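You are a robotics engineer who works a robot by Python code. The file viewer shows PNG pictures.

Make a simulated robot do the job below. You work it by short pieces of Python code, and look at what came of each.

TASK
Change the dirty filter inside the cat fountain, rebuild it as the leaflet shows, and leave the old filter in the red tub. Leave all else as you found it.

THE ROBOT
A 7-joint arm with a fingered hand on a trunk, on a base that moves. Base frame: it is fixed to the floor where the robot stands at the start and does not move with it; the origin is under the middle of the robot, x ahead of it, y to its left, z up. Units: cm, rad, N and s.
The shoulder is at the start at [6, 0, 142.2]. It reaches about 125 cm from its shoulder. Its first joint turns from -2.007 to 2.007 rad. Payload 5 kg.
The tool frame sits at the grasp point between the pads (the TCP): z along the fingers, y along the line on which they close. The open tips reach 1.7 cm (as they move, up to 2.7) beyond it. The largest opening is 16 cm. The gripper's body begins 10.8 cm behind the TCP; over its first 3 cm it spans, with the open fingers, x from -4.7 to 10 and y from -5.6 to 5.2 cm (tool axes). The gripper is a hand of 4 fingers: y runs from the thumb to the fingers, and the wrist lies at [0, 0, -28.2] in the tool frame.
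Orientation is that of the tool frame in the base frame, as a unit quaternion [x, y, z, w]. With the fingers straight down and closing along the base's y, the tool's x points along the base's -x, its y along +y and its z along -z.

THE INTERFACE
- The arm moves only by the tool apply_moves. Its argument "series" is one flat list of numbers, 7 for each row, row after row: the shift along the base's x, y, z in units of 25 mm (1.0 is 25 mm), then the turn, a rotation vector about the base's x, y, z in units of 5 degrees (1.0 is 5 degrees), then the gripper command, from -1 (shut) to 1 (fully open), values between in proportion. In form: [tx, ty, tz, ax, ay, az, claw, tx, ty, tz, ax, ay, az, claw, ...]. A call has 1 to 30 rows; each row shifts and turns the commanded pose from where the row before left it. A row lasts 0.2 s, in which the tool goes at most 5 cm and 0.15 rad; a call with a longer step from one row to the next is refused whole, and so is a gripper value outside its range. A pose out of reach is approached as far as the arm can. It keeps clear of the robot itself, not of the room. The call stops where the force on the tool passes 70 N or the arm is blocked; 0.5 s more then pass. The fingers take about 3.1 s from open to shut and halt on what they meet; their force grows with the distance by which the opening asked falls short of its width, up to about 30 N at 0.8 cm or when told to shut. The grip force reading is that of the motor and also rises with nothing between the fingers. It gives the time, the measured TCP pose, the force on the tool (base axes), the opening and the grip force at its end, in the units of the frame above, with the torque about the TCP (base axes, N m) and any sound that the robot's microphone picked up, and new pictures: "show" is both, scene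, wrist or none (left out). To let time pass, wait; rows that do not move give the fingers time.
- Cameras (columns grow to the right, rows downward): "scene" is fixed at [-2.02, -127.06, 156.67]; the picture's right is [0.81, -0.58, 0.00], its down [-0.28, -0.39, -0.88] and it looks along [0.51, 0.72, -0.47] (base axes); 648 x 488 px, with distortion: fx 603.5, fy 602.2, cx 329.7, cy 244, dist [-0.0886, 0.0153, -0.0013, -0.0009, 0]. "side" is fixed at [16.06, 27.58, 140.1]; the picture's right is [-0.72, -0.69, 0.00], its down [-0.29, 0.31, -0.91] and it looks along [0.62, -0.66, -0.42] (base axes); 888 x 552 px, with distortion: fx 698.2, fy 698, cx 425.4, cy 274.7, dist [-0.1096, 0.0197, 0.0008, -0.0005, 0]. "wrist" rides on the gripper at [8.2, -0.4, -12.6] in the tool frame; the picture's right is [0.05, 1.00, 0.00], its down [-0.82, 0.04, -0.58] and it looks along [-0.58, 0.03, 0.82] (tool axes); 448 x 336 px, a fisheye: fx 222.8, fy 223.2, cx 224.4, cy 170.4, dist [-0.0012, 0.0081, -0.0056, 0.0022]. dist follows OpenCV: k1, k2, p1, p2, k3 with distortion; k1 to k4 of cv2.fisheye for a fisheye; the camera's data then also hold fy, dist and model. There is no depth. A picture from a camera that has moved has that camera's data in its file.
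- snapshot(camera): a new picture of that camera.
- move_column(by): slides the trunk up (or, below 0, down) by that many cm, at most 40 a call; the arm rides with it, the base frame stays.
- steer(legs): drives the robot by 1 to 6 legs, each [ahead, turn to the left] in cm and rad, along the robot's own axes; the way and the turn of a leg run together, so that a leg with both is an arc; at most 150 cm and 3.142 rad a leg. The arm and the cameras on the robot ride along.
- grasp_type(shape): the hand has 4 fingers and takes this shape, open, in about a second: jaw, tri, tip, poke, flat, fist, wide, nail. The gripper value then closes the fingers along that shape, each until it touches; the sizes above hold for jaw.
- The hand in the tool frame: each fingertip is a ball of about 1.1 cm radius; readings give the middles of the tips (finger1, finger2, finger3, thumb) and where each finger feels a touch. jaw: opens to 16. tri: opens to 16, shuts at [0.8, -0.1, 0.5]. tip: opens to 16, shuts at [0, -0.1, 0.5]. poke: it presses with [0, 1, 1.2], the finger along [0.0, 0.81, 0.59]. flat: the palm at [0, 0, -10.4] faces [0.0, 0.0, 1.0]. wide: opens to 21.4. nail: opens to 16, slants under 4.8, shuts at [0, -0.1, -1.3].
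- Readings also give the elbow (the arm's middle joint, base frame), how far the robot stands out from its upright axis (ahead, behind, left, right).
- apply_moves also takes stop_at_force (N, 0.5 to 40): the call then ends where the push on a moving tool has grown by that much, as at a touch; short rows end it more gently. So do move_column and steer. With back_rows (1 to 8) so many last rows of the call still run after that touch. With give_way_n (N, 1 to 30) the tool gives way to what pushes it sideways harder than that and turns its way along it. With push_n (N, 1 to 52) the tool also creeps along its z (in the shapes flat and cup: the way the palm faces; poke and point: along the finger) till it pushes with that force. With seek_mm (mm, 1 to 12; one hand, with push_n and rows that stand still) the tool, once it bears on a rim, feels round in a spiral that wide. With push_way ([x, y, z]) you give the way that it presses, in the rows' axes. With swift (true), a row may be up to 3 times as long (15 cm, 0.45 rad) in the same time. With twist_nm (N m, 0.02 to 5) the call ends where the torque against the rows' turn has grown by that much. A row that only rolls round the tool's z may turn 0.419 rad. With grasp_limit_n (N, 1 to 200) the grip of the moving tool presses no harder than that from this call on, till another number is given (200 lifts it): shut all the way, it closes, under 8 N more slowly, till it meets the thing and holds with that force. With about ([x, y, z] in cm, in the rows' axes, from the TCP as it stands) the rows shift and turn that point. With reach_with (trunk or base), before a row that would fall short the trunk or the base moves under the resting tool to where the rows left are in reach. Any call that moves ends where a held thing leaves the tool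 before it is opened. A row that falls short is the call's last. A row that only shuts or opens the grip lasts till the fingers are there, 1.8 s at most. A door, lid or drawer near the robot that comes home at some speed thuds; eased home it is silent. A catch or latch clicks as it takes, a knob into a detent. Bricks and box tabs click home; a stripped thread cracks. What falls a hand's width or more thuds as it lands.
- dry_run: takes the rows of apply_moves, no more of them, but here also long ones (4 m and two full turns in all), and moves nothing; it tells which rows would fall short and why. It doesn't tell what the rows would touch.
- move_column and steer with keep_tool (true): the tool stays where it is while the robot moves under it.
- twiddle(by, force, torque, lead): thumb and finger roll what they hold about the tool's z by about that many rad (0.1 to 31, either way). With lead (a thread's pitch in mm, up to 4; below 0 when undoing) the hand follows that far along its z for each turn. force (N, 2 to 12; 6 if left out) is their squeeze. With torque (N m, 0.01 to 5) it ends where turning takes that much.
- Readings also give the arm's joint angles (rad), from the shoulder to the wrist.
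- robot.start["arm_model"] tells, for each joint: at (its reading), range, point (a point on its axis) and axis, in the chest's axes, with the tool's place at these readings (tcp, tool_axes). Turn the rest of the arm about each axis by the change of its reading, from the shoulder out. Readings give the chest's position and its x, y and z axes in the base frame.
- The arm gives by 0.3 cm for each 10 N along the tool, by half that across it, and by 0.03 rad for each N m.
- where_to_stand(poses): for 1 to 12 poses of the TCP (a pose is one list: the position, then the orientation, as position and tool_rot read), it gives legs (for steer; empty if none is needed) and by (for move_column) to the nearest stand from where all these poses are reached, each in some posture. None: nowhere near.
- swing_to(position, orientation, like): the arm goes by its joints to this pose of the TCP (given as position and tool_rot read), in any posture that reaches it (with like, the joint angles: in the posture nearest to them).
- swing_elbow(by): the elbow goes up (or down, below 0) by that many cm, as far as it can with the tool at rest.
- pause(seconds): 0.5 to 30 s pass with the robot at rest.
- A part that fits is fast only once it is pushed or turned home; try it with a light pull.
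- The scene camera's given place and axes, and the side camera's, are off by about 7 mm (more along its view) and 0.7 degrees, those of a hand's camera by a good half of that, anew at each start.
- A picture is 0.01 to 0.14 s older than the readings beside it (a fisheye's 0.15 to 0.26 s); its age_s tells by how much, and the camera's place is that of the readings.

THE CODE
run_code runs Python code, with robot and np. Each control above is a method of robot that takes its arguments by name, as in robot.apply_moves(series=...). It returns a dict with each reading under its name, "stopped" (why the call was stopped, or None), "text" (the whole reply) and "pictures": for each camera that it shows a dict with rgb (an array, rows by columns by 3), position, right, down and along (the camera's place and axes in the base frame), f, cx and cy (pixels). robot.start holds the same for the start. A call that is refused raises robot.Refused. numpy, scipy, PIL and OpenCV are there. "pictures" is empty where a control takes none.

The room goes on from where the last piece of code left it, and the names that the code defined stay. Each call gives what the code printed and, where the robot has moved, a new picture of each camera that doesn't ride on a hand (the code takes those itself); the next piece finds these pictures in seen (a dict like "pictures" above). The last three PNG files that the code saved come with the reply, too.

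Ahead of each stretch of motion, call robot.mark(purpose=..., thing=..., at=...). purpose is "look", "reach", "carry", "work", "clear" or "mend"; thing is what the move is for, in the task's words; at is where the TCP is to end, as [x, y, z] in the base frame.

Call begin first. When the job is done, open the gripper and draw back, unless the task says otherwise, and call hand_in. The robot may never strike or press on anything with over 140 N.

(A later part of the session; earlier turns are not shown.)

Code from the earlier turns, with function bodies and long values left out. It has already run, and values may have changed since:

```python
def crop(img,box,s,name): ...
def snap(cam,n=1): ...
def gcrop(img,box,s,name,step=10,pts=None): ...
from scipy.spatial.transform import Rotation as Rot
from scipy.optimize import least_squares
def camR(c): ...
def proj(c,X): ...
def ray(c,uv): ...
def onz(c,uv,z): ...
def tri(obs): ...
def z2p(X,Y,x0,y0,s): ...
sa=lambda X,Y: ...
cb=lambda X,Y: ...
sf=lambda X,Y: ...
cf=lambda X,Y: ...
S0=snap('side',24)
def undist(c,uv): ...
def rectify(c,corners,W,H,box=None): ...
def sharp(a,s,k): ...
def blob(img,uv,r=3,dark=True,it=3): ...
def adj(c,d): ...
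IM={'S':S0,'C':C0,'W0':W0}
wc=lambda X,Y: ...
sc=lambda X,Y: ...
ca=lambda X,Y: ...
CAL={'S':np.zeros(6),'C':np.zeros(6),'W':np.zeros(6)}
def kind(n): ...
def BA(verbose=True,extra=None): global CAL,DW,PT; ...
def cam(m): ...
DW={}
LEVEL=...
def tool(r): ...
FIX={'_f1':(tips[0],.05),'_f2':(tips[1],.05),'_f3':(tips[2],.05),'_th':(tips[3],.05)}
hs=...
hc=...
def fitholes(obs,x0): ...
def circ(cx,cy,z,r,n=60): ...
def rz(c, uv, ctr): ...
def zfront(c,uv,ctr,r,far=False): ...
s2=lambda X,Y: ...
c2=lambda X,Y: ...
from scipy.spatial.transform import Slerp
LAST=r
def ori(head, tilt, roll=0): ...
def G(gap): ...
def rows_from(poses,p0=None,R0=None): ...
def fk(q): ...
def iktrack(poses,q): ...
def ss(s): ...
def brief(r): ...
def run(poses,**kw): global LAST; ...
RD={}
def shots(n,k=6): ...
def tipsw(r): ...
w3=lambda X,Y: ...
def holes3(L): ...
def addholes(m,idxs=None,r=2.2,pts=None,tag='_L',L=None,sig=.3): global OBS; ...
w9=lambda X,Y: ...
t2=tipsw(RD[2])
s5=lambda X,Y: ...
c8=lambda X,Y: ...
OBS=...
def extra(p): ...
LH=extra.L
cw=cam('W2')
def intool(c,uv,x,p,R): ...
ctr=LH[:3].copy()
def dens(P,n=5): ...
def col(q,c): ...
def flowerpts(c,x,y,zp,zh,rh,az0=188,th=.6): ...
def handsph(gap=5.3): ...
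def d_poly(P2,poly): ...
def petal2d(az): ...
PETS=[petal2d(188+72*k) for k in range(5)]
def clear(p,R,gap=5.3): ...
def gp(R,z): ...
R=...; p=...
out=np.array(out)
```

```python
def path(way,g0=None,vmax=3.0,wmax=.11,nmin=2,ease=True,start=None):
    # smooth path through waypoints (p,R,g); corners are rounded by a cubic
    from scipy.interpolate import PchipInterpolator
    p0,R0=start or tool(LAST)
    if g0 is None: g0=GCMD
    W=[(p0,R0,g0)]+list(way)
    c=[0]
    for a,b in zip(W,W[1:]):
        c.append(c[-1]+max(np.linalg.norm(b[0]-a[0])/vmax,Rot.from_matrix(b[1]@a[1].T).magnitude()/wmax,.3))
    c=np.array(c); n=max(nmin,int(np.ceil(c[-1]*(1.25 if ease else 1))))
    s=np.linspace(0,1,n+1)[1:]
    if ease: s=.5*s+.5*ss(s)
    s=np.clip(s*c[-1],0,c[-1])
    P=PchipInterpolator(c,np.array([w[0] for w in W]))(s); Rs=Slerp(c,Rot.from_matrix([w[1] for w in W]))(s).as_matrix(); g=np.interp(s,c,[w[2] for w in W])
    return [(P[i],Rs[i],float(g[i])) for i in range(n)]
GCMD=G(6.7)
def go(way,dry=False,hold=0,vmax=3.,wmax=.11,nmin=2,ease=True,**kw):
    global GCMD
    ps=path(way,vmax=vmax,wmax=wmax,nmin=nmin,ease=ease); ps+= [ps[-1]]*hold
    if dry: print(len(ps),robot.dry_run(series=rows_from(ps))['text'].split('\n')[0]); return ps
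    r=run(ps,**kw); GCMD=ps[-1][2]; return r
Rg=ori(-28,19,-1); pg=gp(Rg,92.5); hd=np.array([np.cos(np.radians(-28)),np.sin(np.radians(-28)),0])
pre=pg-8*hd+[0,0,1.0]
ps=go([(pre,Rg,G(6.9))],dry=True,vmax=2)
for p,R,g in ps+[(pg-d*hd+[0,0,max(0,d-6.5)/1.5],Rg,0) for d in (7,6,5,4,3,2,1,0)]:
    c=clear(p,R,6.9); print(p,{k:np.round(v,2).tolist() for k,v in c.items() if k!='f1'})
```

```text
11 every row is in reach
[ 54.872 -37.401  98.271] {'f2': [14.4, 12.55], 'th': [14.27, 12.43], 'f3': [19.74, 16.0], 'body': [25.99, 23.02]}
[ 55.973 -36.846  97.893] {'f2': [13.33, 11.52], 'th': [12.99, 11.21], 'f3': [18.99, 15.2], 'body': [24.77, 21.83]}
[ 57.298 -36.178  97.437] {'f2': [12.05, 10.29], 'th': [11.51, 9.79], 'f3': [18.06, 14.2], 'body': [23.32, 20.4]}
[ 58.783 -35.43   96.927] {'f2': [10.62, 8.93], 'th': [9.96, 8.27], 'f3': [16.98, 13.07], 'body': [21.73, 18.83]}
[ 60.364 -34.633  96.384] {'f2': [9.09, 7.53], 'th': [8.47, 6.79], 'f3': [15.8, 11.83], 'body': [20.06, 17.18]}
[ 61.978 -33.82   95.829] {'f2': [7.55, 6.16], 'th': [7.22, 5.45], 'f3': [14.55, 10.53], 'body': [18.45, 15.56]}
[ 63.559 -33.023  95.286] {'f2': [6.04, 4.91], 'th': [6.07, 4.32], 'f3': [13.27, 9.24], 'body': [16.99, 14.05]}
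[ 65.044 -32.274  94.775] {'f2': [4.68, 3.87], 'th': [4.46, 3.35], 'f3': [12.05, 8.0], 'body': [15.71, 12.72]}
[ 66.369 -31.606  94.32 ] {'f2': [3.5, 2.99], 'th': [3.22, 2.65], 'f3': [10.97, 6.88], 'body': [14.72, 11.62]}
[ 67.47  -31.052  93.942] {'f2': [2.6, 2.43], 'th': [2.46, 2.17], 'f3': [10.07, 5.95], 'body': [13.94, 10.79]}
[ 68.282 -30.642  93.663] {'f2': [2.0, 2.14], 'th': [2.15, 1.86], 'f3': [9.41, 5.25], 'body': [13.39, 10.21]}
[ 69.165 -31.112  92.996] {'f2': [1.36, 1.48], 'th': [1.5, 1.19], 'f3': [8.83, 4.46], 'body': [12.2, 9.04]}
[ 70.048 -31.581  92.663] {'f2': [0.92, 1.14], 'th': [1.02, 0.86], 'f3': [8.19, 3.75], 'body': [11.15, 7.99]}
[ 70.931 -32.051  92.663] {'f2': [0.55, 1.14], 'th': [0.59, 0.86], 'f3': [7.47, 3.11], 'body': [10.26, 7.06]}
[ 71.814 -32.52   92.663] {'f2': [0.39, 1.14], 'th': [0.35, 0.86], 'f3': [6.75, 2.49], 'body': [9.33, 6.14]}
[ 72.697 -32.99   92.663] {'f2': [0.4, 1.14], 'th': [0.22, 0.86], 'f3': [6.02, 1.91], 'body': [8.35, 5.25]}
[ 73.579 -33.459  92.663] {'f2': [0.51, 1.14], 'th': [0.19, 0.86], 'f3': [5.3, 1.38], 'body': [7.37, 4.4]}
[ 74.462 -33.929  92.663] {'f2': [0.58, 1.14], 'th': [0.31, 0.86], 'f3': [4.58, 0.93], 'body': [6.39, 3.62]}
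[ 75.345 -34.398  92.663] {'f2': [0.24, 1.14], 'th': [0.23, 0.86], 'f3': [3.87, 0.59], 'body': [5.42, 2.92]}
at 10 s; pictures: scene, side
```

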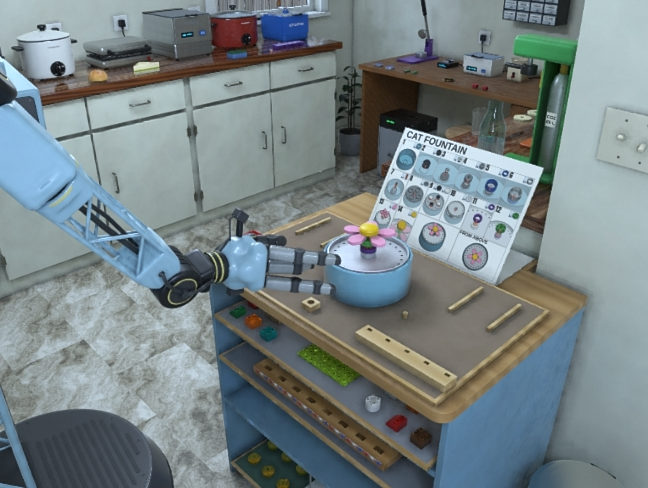

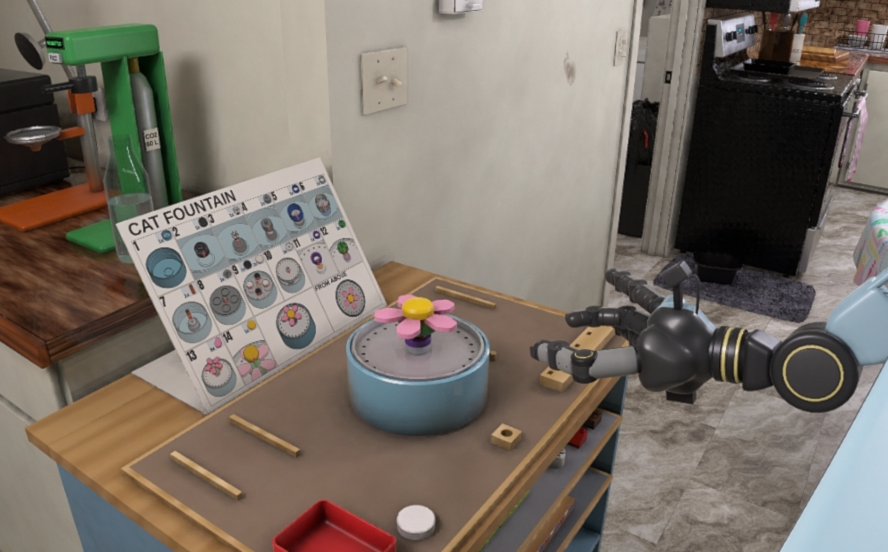

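```python
pre=pg-7.5*hd+[0,0,.6]
r=go([(pre,Rg,G(7.6))],vmax=2)
shots(3)
c=cam('W3')
pts=flowerpts(c,ctr[0],ctr[1],94.72,92.5,2.65,th=.65)+col(proj(c,holes3(LH)),(255,0,255))+col(proj(c,tipsw(r)),(255,255,255))
gcrop(IM['W3']['rgb'],(110,40,340,200),6,'a.png',10,pts)
gcrop(IM['S3']['rgb'],(340,270,540,400),6.5,'b.png',10,proj(cam('S3'),tipsw(r)))
gcrop(IM['C3']['rgb'],(270,200,420,310),8,'c.png',10,proj(cam('C3'),tipsw(r)))
```

```text
stopped : None | t : 12.9 | position : [68.63, -30.9, 93.3] | tool_rot : [0.793, -0.189, 0.56, 0.147] | wrist_force : [1.2, 0.3, -0.5] | torque : [-0.01, 0.02, -0.01] | finger_gap : 7.49 | grasp_force : 0.1 | fingertips : [[2.89, 12.5, -1.51], [-0.09, 4.79, 0.64], [-3.03, 12.32, -1.32], [-0.01, -5.0, 0.34]] | joint angles : [1.351, 1.784, 0.796, 2.007, -0.394, -1.264, 0.478] | joints allow a turn about the tool's z of : [0.349, -5.76] | chest position : [-0.02, 0.01, 142.65] | 
  err to goal [-0.093 -0.023  0.037] [-0.142  0.341 -0.015]
at 13 s; pictures: scene, side, a.png, b.png, c.png
```

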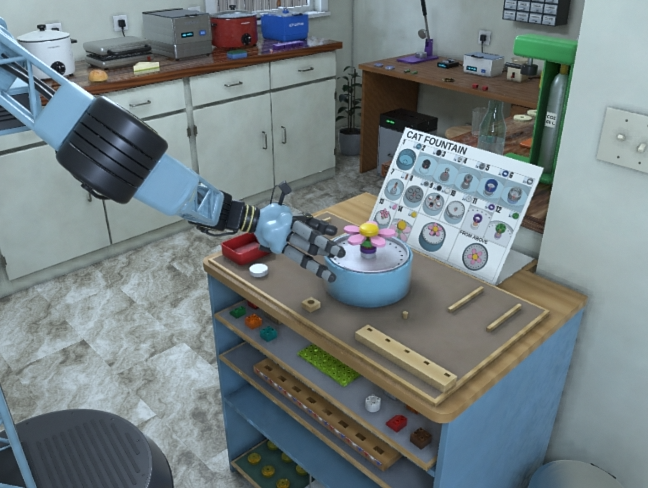

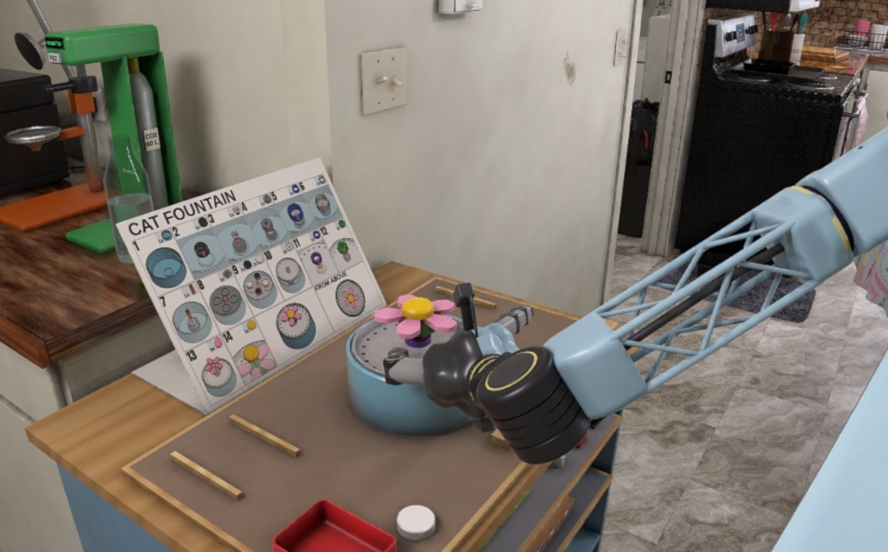

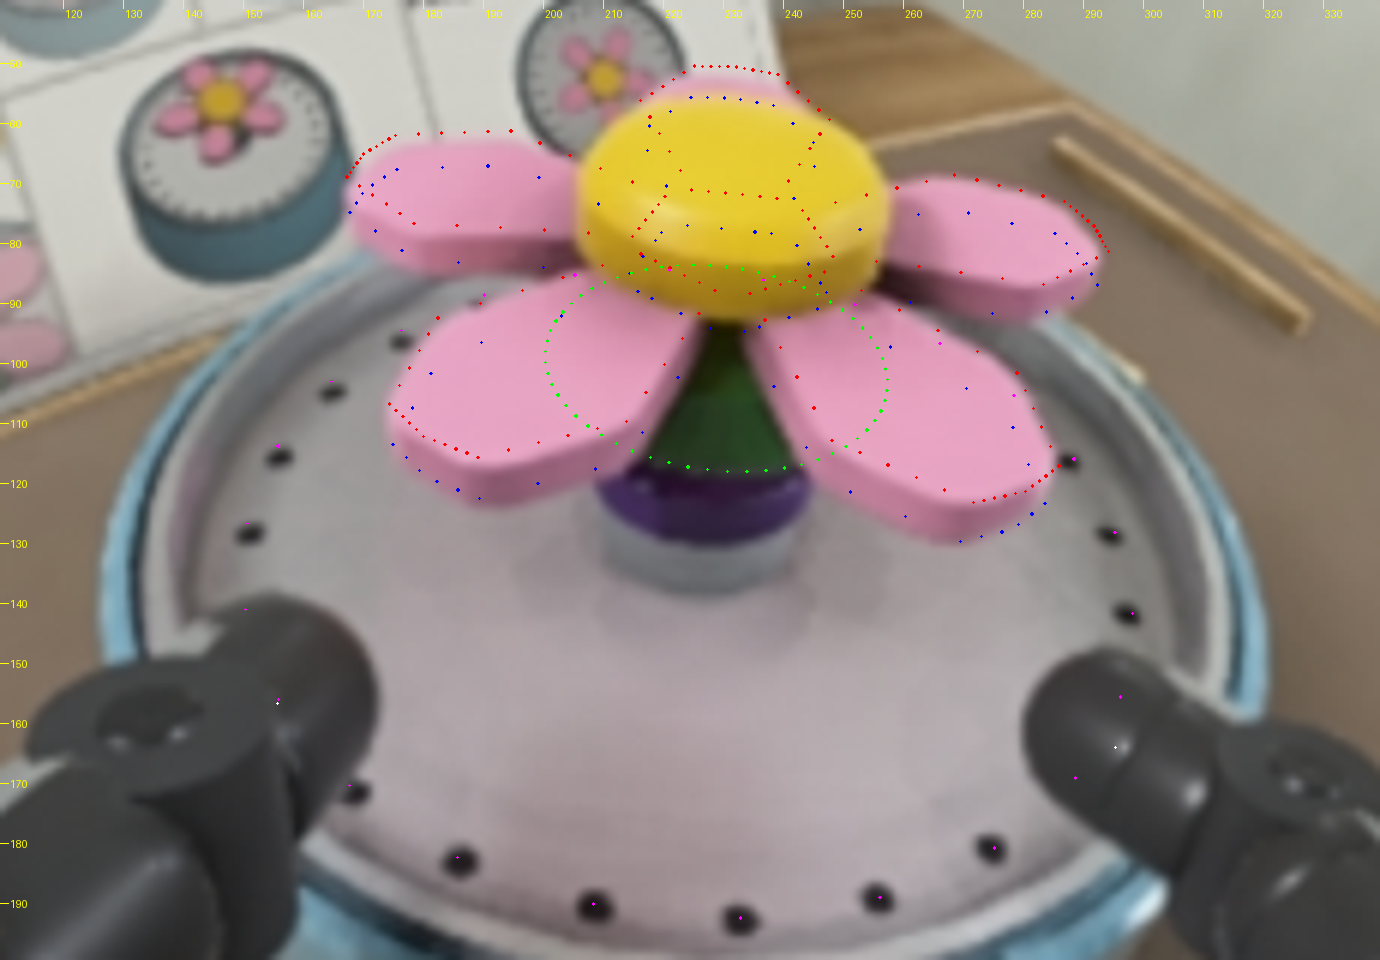

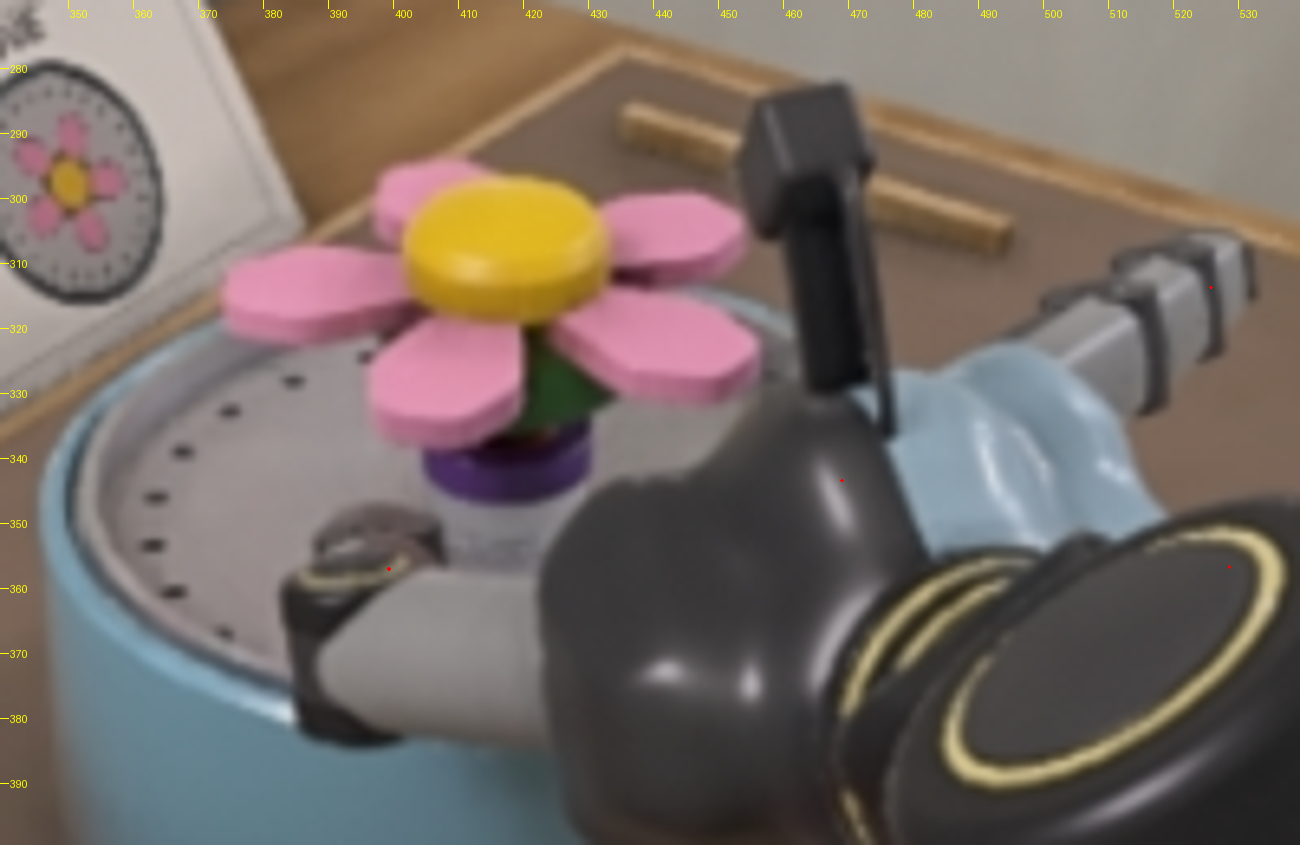

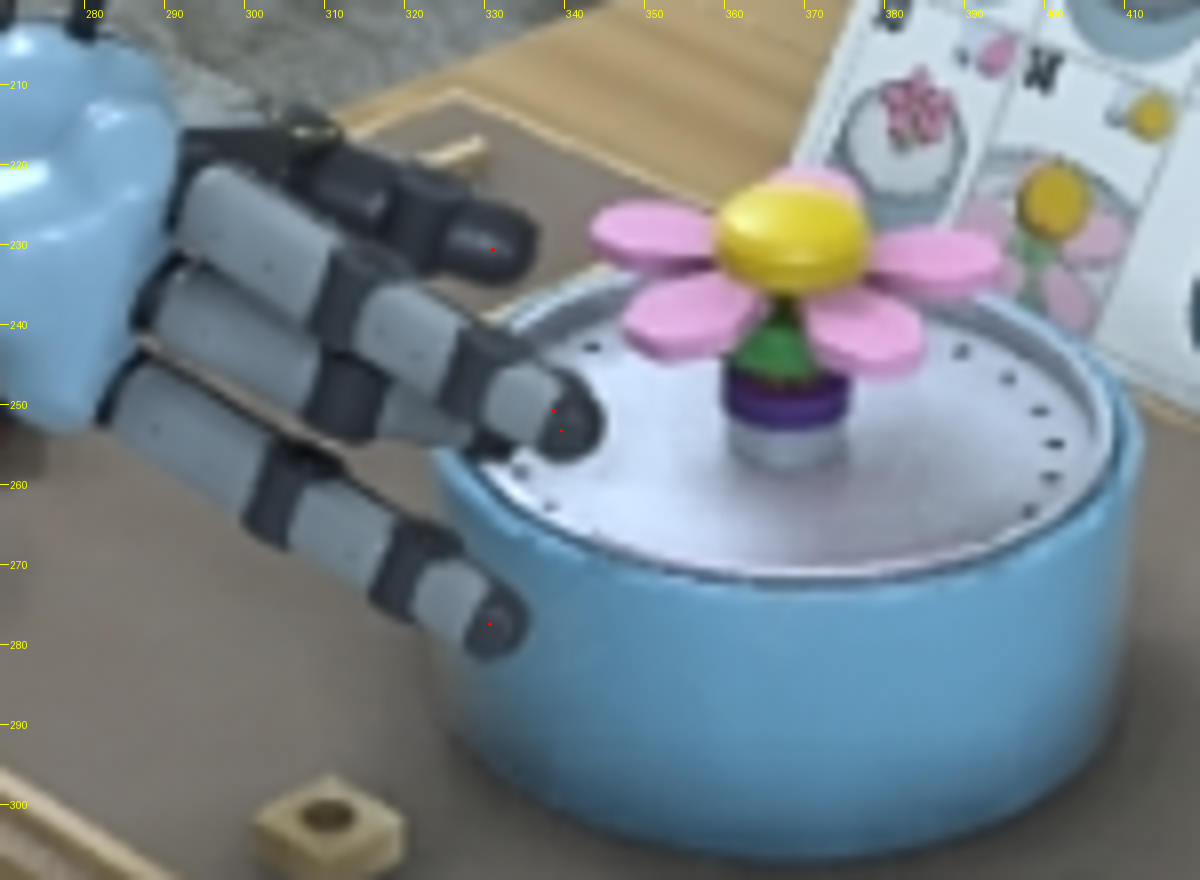

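```python
w6=lambda X,Y:z2p(X,Y,110,40,6)
addholes('W3',pts=[blob(IM['W3']['rgb'],w6(*q),3.5) for q in [(403,342),(332,393),(279,457),(250,534),(460,861),(596,907),(741,920),(877,898),(991,848),(1126,614),(1109,535)]])
OBS+=[('W3','railR_f',w6(1300,314),.8),('W3','railR_b',w6(1062,143),.8),('W3','frBR',w6(1068,108),.8)]
t3=tipsw(RD[3]); c8b=lambda X,Y:z2p(X,Y,270,200,8)
for i,n in enumerate(['_f1c','_f2c','_f3c','_thc']): FIX[n]=(t3[i],.08)
OBS+=[('C3','_thc',c8b(493,242),.6),('C3','_f3c',c8b(490,622),.6),('W3','_f2c',w6(1108,733),1.),('W3','_thc',w6(275,697),1.)]
BA(False,extra); extra(PT); LH=extra.L; ctr=LH[:3].copy(); print(LH,CAL,DW)
def gam(a,g=.55): return (255*(a/255.)**g).astype(np.uint8)
gcrop(gam(IM['W3']['rgb']),(195,75,265,145),16,'a.png',5)
gcrop(gam(S0['rgb']),(400,312,442,358),22,'b.png',5)
gcrop(gam(IM['W2']['rgb']),(200,78,250,120),22,'c.png',5)
```

```text
[ 75.724 -34.661  88.909   7.797  -0.118] {'S': array([ 0.52 , -0.226,  0.002,  0.002,  0.002, -0.001]), 'C': array([-0.066,  0.016, -0.075, -0.001,  0.006, -0.006]), 'W': array([-0.249, -0.117,  0.236, -0.01 ,  0.008, -0.015])} {'W0': array([-0.01 , -0.033,  0.015,  0.001, -0.   ,  0.001]), 'W2': array([ 0.   ,  0.035,  0.022, -0.006,  0.001, -0.005]), 'W3': array([ 0.004, -0.004, -0.037,  0.   , -0.   ,  0.001])}
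at 13 s; pictures: a.png, b.png, c.png
```

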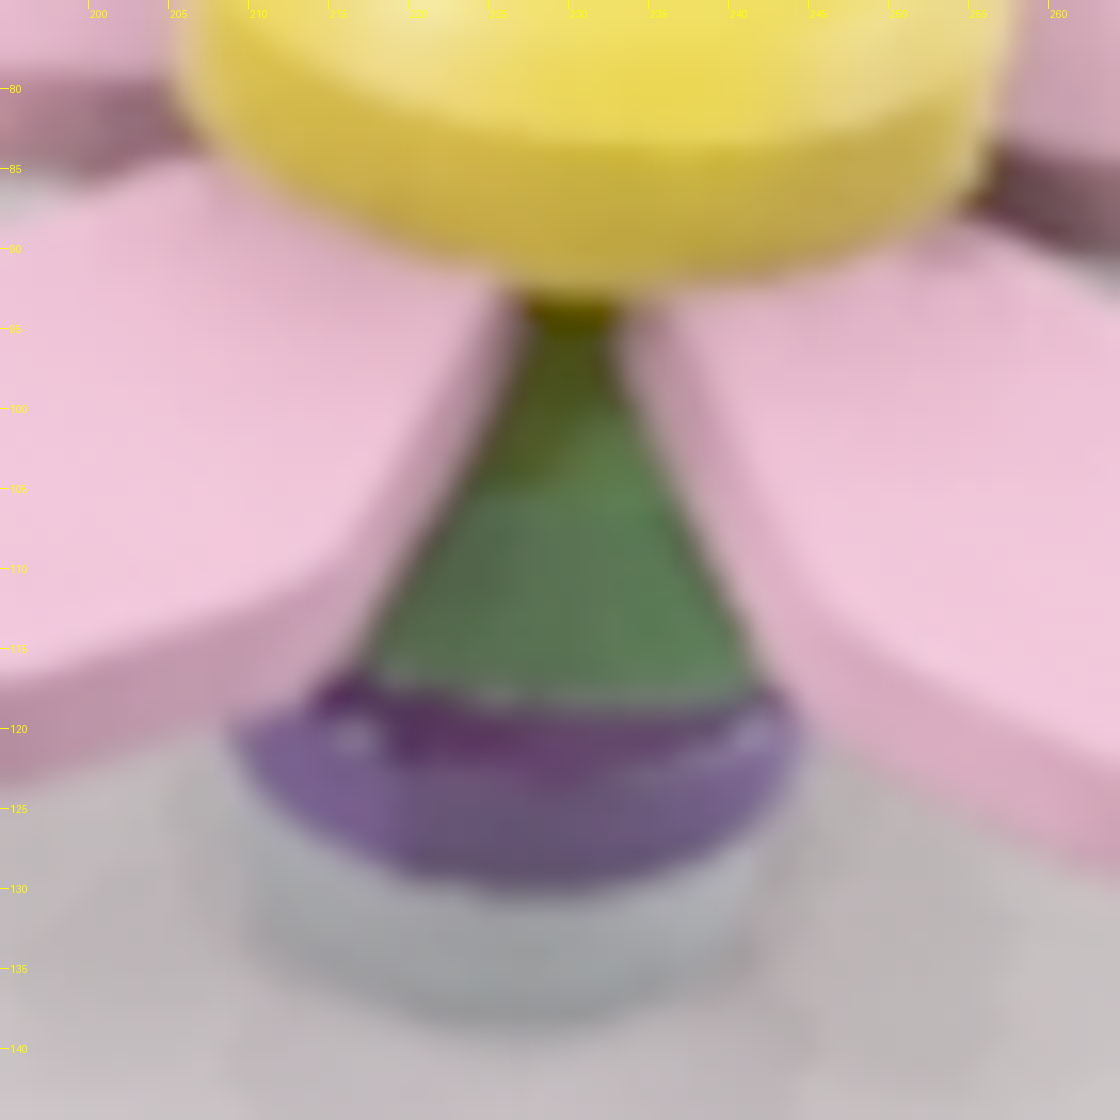

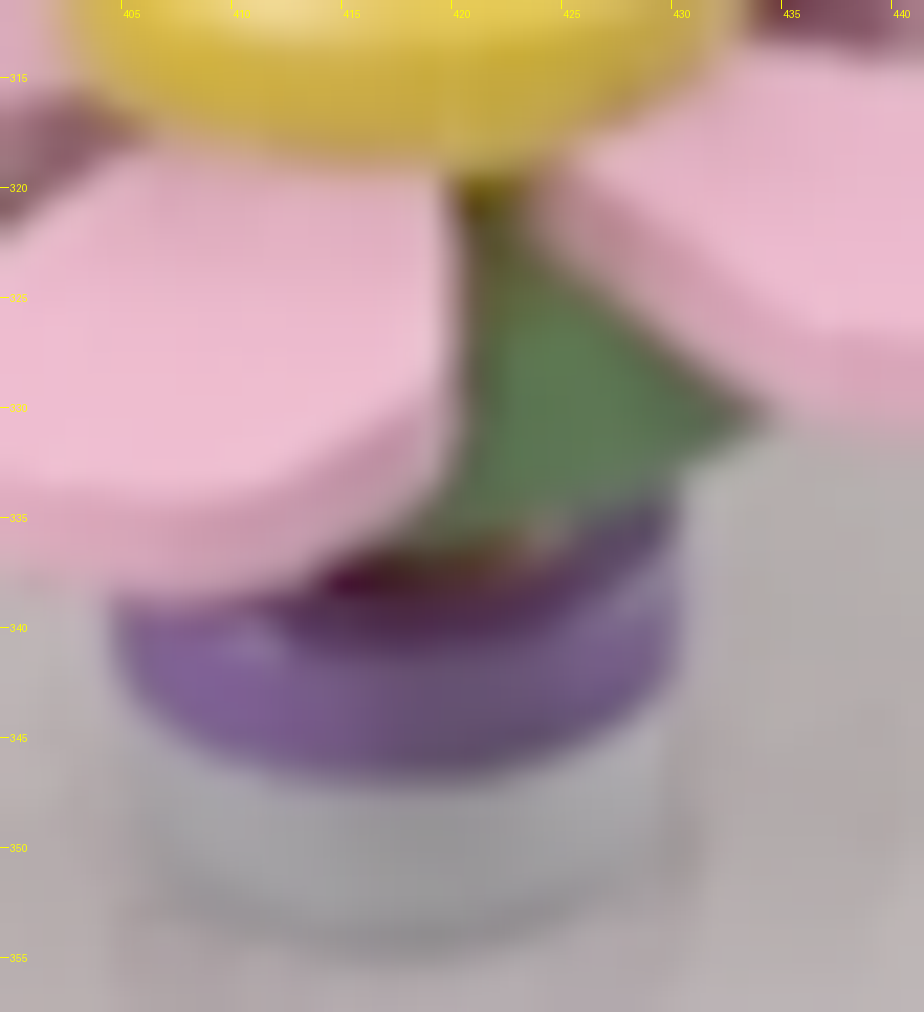

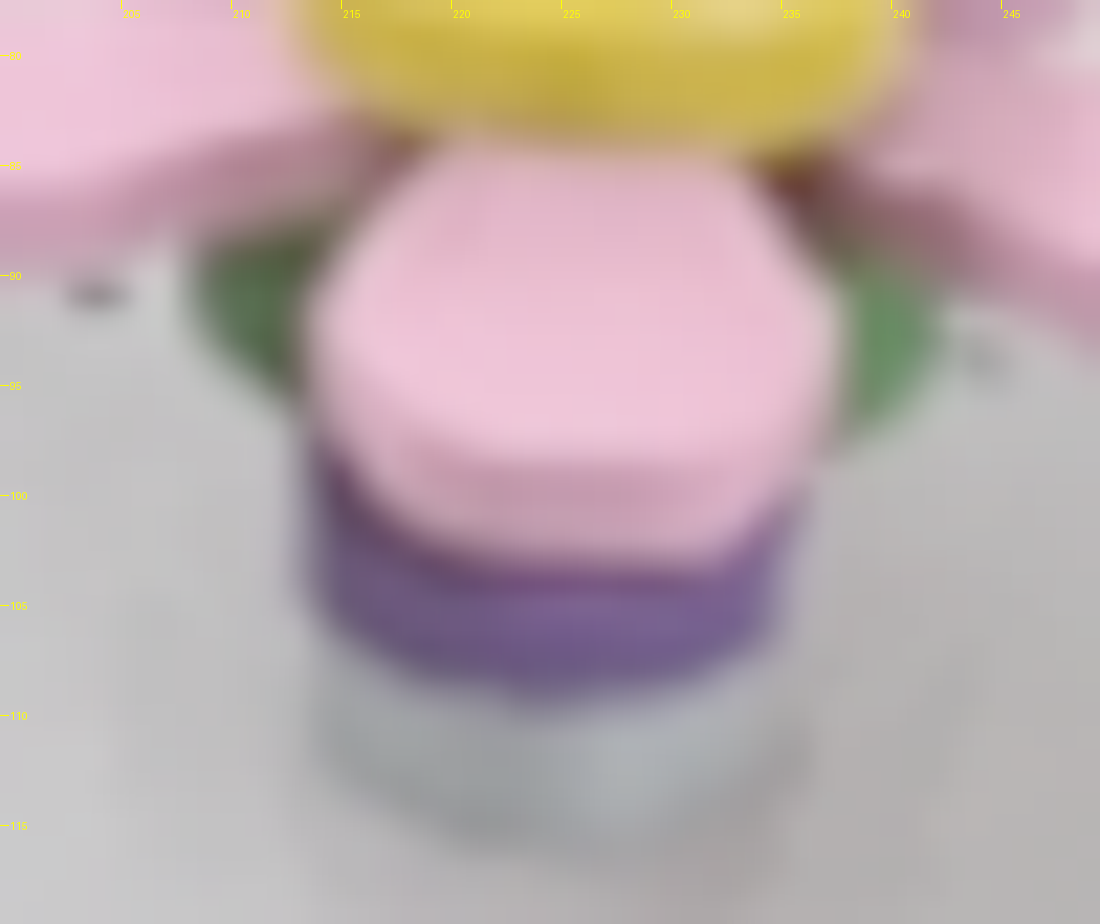

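```python
import inspect
def BA(verbose=True,extra=None):
    global PT,CAL,DW
    names=sorted({o[1] for o in OBS if sum(p[1]==o[1] for p in OBS)>1 or o[1] in FIX})
    init=[PT[n] if n in PT else FIX[n][0] if n in FIX else tri([(cam(o[0]),o[2]) for o in OBS if o[1]==n])[0] for n in names]
    ws=sorted({o[0] for o in OBS if o[0][0]=='W'})
    x0=np.r_[CAL['S'],CAL['C'],CAL['W'],np.ravel([DW.get(w,np.zeros(6)) for w in ws]),np.ravel(init)]
    ob=[o for o in OBS if o[1] in names]; ims=sorted({o[0] for o in ob})
    idx={n:i for i,n in enumerate(names)}
    grp={m:([idx[o[1]] for o in ob if o[0]==m],np.array([o[2] for o in ob if o[0]==m]),np.array([o[3] for o in ob if o[0]==m])) for m in ims}
    def un(x): return {'S':x[:6],'C':x[6:12],'W':x[12:18]},{w:x[18+6*i:24+6*i] for i,w in enumerate(ws)},x[18+6*len(ws):].reshape(-1,3)
    def f(x):
        cal,dw,P=un(x); r=[]
        for m in ims:
            d=cal[kind(m)]+(dw[m] if m in dw else 0)
            i,uv,s=grp[m]; r.append(((proj(adj(IM[m],d),P[i])-uv)/s[:,None]).ravel())
        for k in 'SC': r.append(cal[k]/np.array([.45,.45,.8,.008,.008,.008]))
        r.append(cal['W']/np.array([.25,.25,.4,.007,.007,.007]))
        for w in ws: r.append(dw[w]/np.array([.06,.06,.06,.003,.003,.003]))
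        p={n:P[i] for n,i in idx.items()}
        for g in LEVEL:
            z=np.array([p[n][2] for n in g if n in p]); r.append((z-z.mean())/.03)
        for n,(X,s) in FIX.items():
            if n in p: r.append((p[n]-X)/s)
        if extra: r.append(extra(p))
        return np.concatenate(r)
    s=least_squares(f,x0,loss='soft_l1',f_scale=2,x_scale='jac',max_nfev=25)
    CAL,DW,P=un(s.x); PT={n:P[i] for n,i in idx.items()}
    print('cost',s.cost,len(s.fun))
    if verbose:
        for n in names:
            if n[0]!='_': print(n,PT[n],' '.join('%s:%.1f'%(o[0],np.linalg.norm(proj(cam(o[0]),PT[n])[0]-o[2])) for o in ob if o[1]==n))
BA(False,extra); extra(PT); LH=extra.L; ctr=LH[:3].copy(); print(LH,CAL,DW)
def fitcirc(obs,x0,free=(0,1,2,3)):
    x0=np.array(x0,float); free=list(free)
    def f(v):
        x=x0.copy(); x[free]=v; r=[]
        for c,uvs in obs:
            q=proj(c,circ(*x,n=720))
            for uv in uvs:
                i=np.argmin(np.linalg.norm(q-uv,axis=1)); t=q[(i+1)%720]-q[i-1]; t/=np.linalg.norm(t); d=q[i]-uv; r.append(t[0]*d[1]-t[1]*d[0])
        return np.array(r)
    s=least_squares(f,x0[free],diff_step=1e-4); x=x0.copy(); x[free]=s.x; return x,np.round(s.fun,1)
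a16=lambda X,Y:z2p(X,Y,195,75,16); b22=lambda X,Y:z2p(X,Y,400,312,22); c22=lambda X,Y:z2p(X,Y,200,78,22)
cS,cC=cam('S'),cam('C')
print('hub bottom',fitcirc([(cam('W3'),[a16(420,686),a16(580,708),a16(720,700)]),(cS,[b22(420,548),b22(600,505),b22(750,435)]),(cam('W2'),[c22(215,350),c22(280,403),c22(915,395),c22(850,447)]),(cC,[c2(610,655),c2(500,628)])],[ctr[0],ctr[1],92.5,2.65],(2,3)))
for rr in (2.5,2.65): print('hub top',zfront(cam('W3'),a16(570,490),ctr,rr))
print('ring bottom',fitcirc([(cam('W3'),[a16(270,795),a16(400,872),a16(540,897),a16(680,865),a16(780,790)]),(cS,[b22(150,720),b22(280,775),b22(420,788),b22(560,755),b22(660,690)]),(cC,[c2(610,778),c2(480,752),c2(740,748)])],[ctr[0],ctr[1],90.3,1.85]))
print('collar bottom',fitcirc([(cam('W3'),[a16(290,970),a16(400,1015),a16(520,1035),a16(640,1010),a16(730,965)]),(cS,[b22(200,915),b22(300,955),b22(420,970),b22(560,935)]),(cC,[c2(610,872),c2(500,852)])],[ctr[0],ctr[1],88.9,1.7],(2,3)))
print('cap bottom',fitcirc([(cam('W3'),[a16(230,150),a16(370,245),a16(570,295),a16(800,275),a16(960,195)]),(cS,[b22(100,100),b22(250,160),b22(470,180),b22(650,115)]),(cC,[c2(620,437),c2(480,398),c2(760,405)])],[ctr[0],ctr[1],94.8,2.2]))
print('ring top',zfront(cam('W3'),a16(560,780),ctr,1.85),zfront(cS,b22(420,655),ctr,1.85))
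c=cam('W3')
pts=flowerpts(c,ctr[0],ctr[1],94.6,92.4,2.65,th=.65)
gcrop(IM['W3']['rgb'],(160,45,300,140),9,'a.png',10,pts)
```

```text
cost 38.96189934104872 368
[ 75.729 -34.702  88.811   7.808  -0.119] {'S': array([ 0.442, -0.274,  0.002,  0.001,  0.003, -0.002]), 'C': array([-0.032, -0.063, -0.188, -0.002,  0.006, -0.004]), 'W': array([-0.232, -0.138,  0.248, -0.01 ,  0.008, -0.013])} {'W0': array([-0.009, -0.025,  0.015,  0.004, -0.   ,  0.002]), 'W2': array([-0.028, -0.025,  0.009, -0.009,  0.003, -0.01 ]), 'W3': array([ 0.026,  0.044, -0.018,  0.   , -0.001,  0.002])}
hub bottom (array([ 75.729, -34.702,  92.368,   2.624]), array([ 0.1,  0. , -0.1, -0.1,  0.5,  0.3,  0.2,  0.4, -0.4, -0.2, -0.8, -0.3]))
hub top 93.75370343716048
hub top 93.87110729377586
ring bottom (array([ 75.772, -34.716,  90.116,   1.827]), array([-0. ,  0. , -0.1,  0.2, -0. ,  0. ,  0.1, -0.1,  0.1, -0.1,  0. , -0.3, -0. ]))
collar bottom (array([ 75.729, -34.702,  88.827,   1.766]), array([-0.4,  0.4,  0.3,  0.5, -0.4,  0.1, -0.2, -0.5, -0.2,  0.2,  0.1]))
cap bottom (array([ 75.753, -34.725,  94.715,   2.148]), array([ 0.1, -0.1, -0.1,  0.4, -0.2, -0. ,  0.1, -0.4,  0.2, -0.2,  0.1,  0.2]))
ring top 91.11895680891794 91.11983666208957
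at 13 s; pictures: a.png
```

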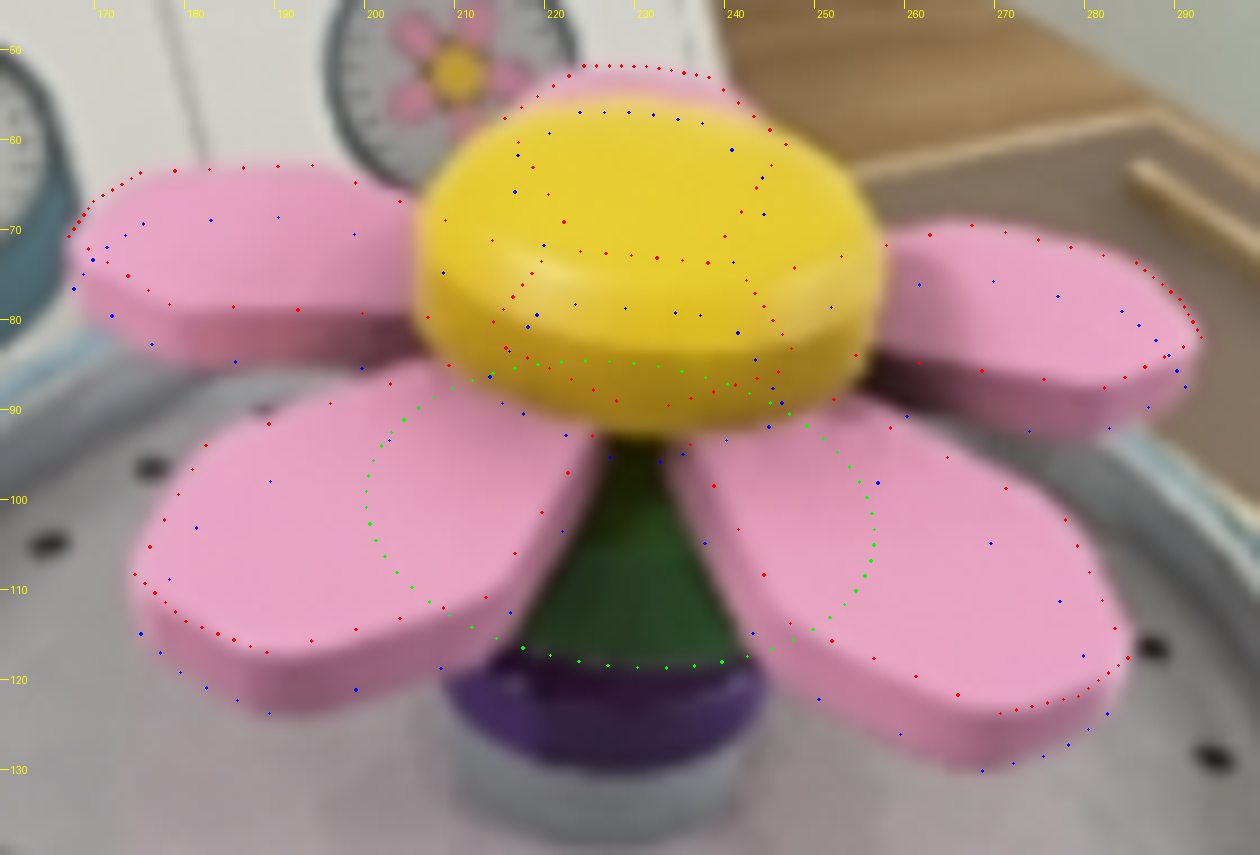

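```python
ctr=np.array([75.75,-34.71,88.82])
pg=gp(Rg,92.42); print(pg)
robot.mark(purpose='reach',thing='flower of the cat fountain',at=pg.tolist())
r=go([(pg-5.5*hd+[0,0,.08],Rg,G(7.6)),(pg,Rg,G(7.6))],vmax=.7,stop_at_force=4)
shots(4)
c=cam('W4')
pts=flowerpts(c,ctr[0],ctr[1],94.6,92.37,2.62,th=.65)+col(proj(c,holes3(LH)),(255,0,255))+col(proj(c,tipsw(r)),(255,255,255))
gcrop(IM['W4']['rgb'],(90,60,360,250),5,'a.png',10,pts)
gcrop(IM['C4']['rgb'],(300,200,420,300),10,'c.png',10,proj(cam('C4'),tipsw(r)))
gcrop(IM['S4']['rgb'],(340,270,540,400),6.5,'b.png',10,proj(cam('S4'),tipsw(r)))
print(tipsw(r))
```

```text
[ 75.333 -34.488  92.583]
stopped : None | t : 16.6 | position : [75.26, -34.38, 92.74] | tool_rot : [0.793, -0.189, 0.561, 0.146] | wrist_force : [0.0, 0.0, -0.2] | torque : [0.01, 0.03, 0.04] | finger_gap : 7.49 | grasp_force : 0.1 | fingertips : [[2.89, 12.5, -1.51], [-0.09, 4.79, 0.64], [-3.03, 12.32, -1.32], [-0.01, -5.0, 0.34]] | joint angles : [1.278, 1.775, 0.85, 1.838, -0.34, -1.143, 0.508] | joints allow a turn about the tool's z of : [0.349, -5.76] | chest position : [0.02, 0.02, 142.65] | 
  err to goal [-0.073  0.108  0.157] [-0.073  0.229  0.066]
[[ 69.075 -45.178  96.209]
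 [ 73.548 -38.895  92.538]
 [ 67.544 -44.299  90.552]
 [ 77.857 -30.099  92.521]]
at 17 s; pictures: scene, side, a.png, c.png, b.png
```

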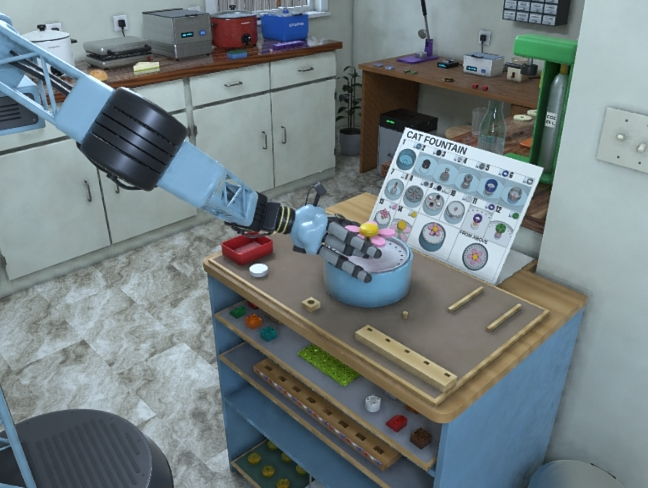

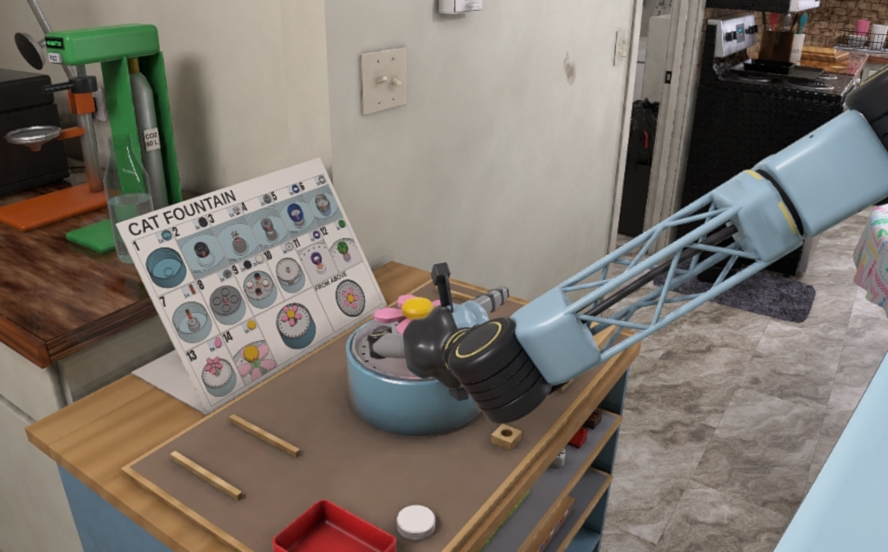

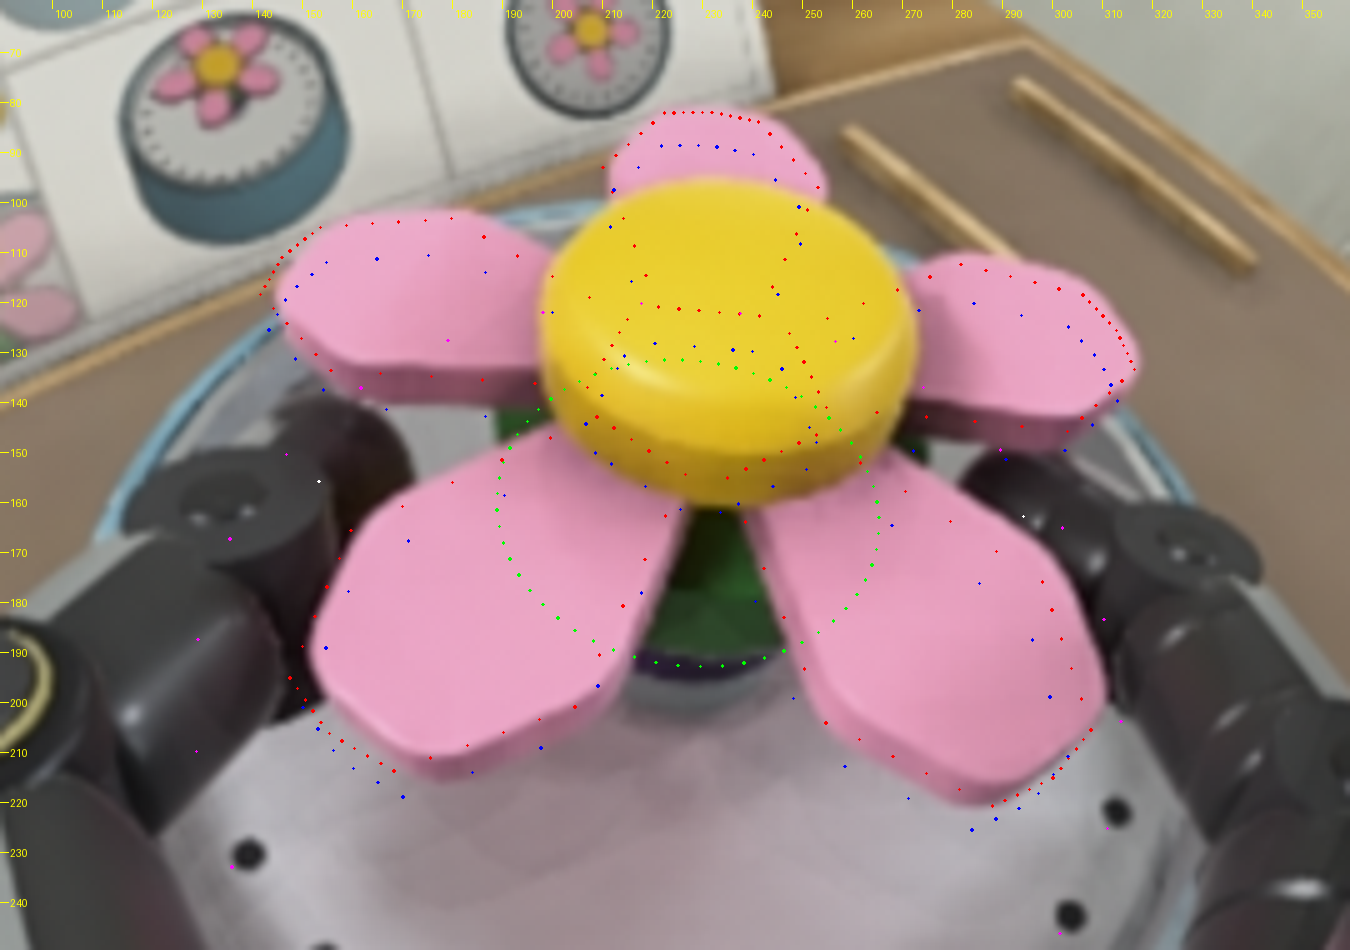

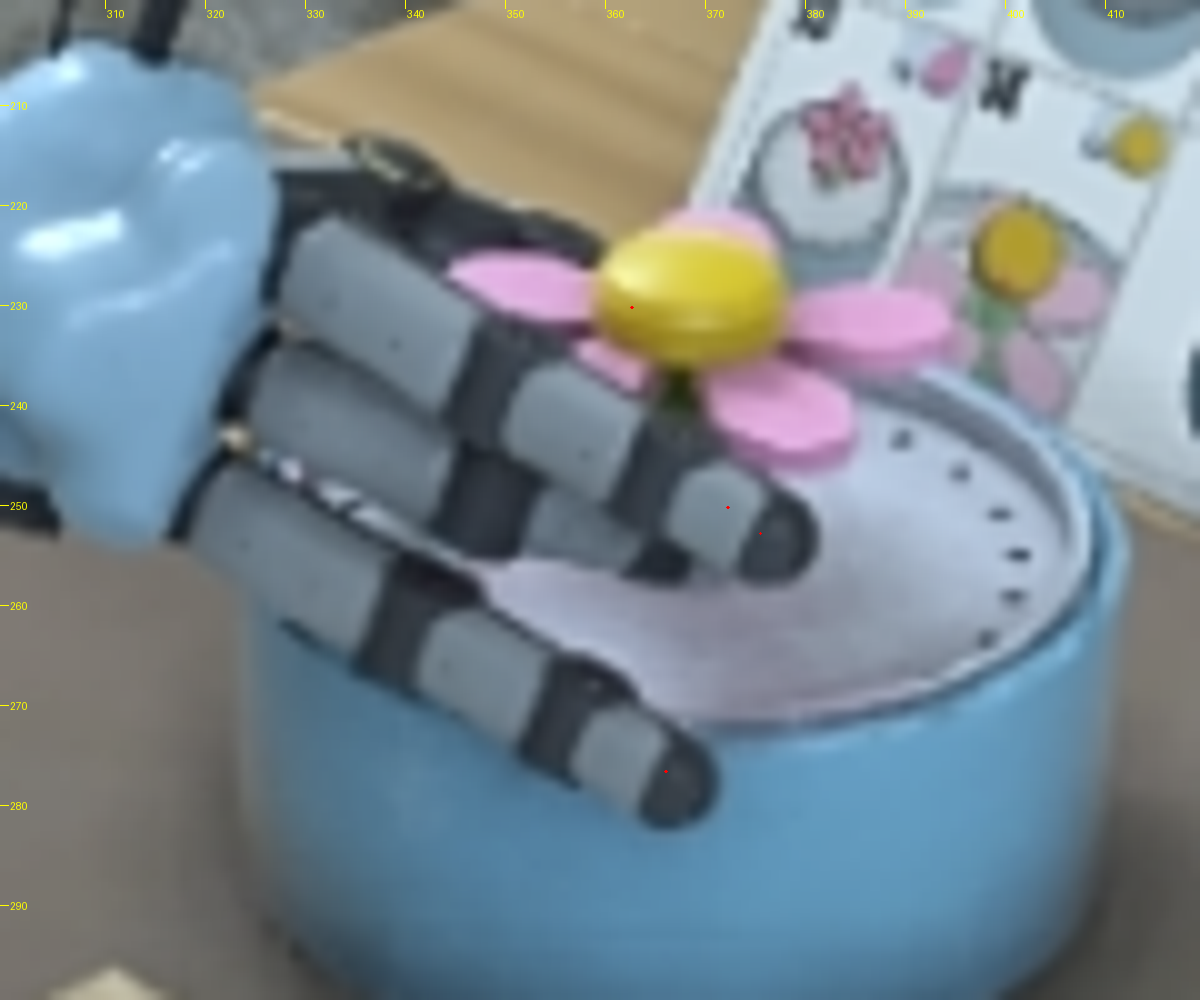

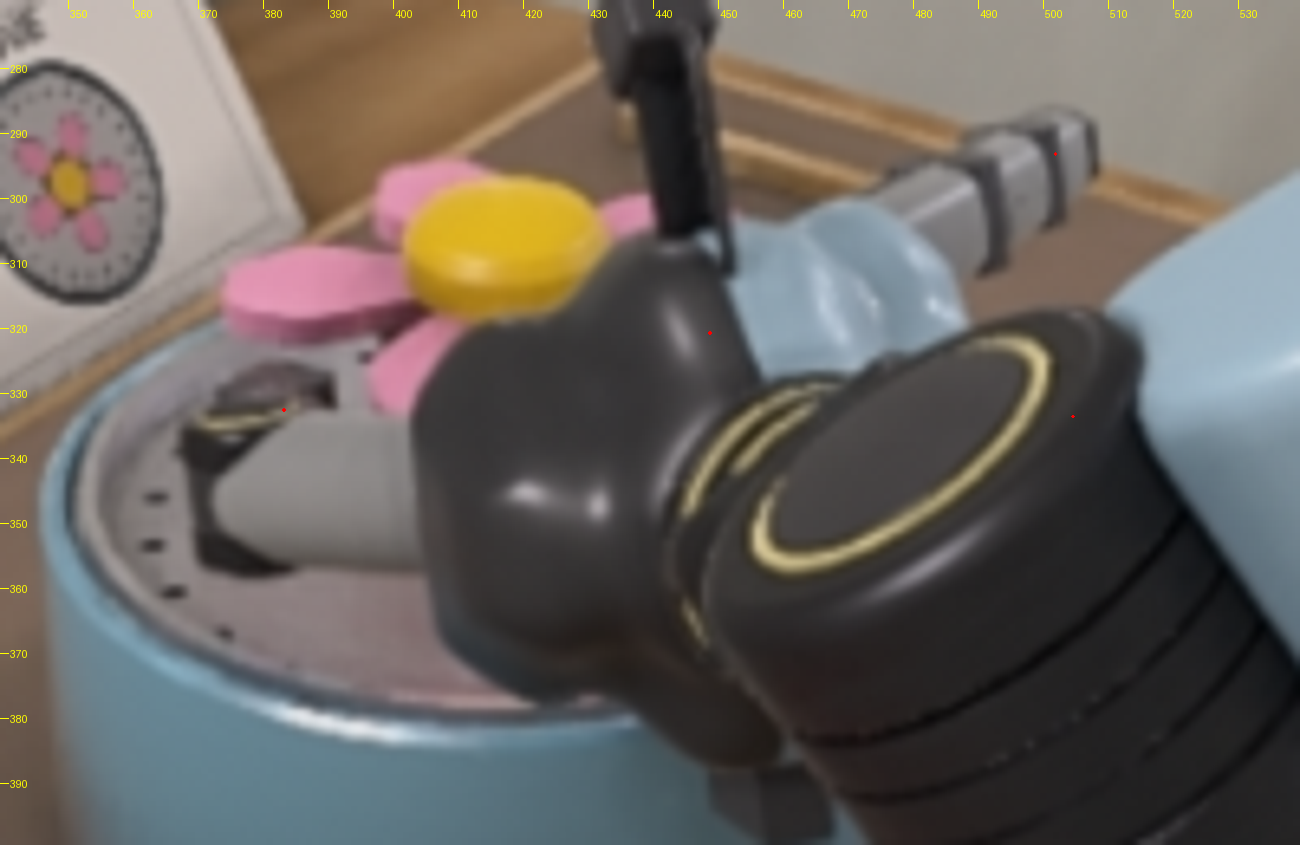

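```python
w5=lambda X,Y:z2p(X,Y,90,60,5)
W4=IM['W4']['rgb']
gcrop(W4,(0,0,448,336),3,'a.png',20,proj(cam('W4'),holes3(LH)))
```

```text
at 17 s; pictures: a.png
```

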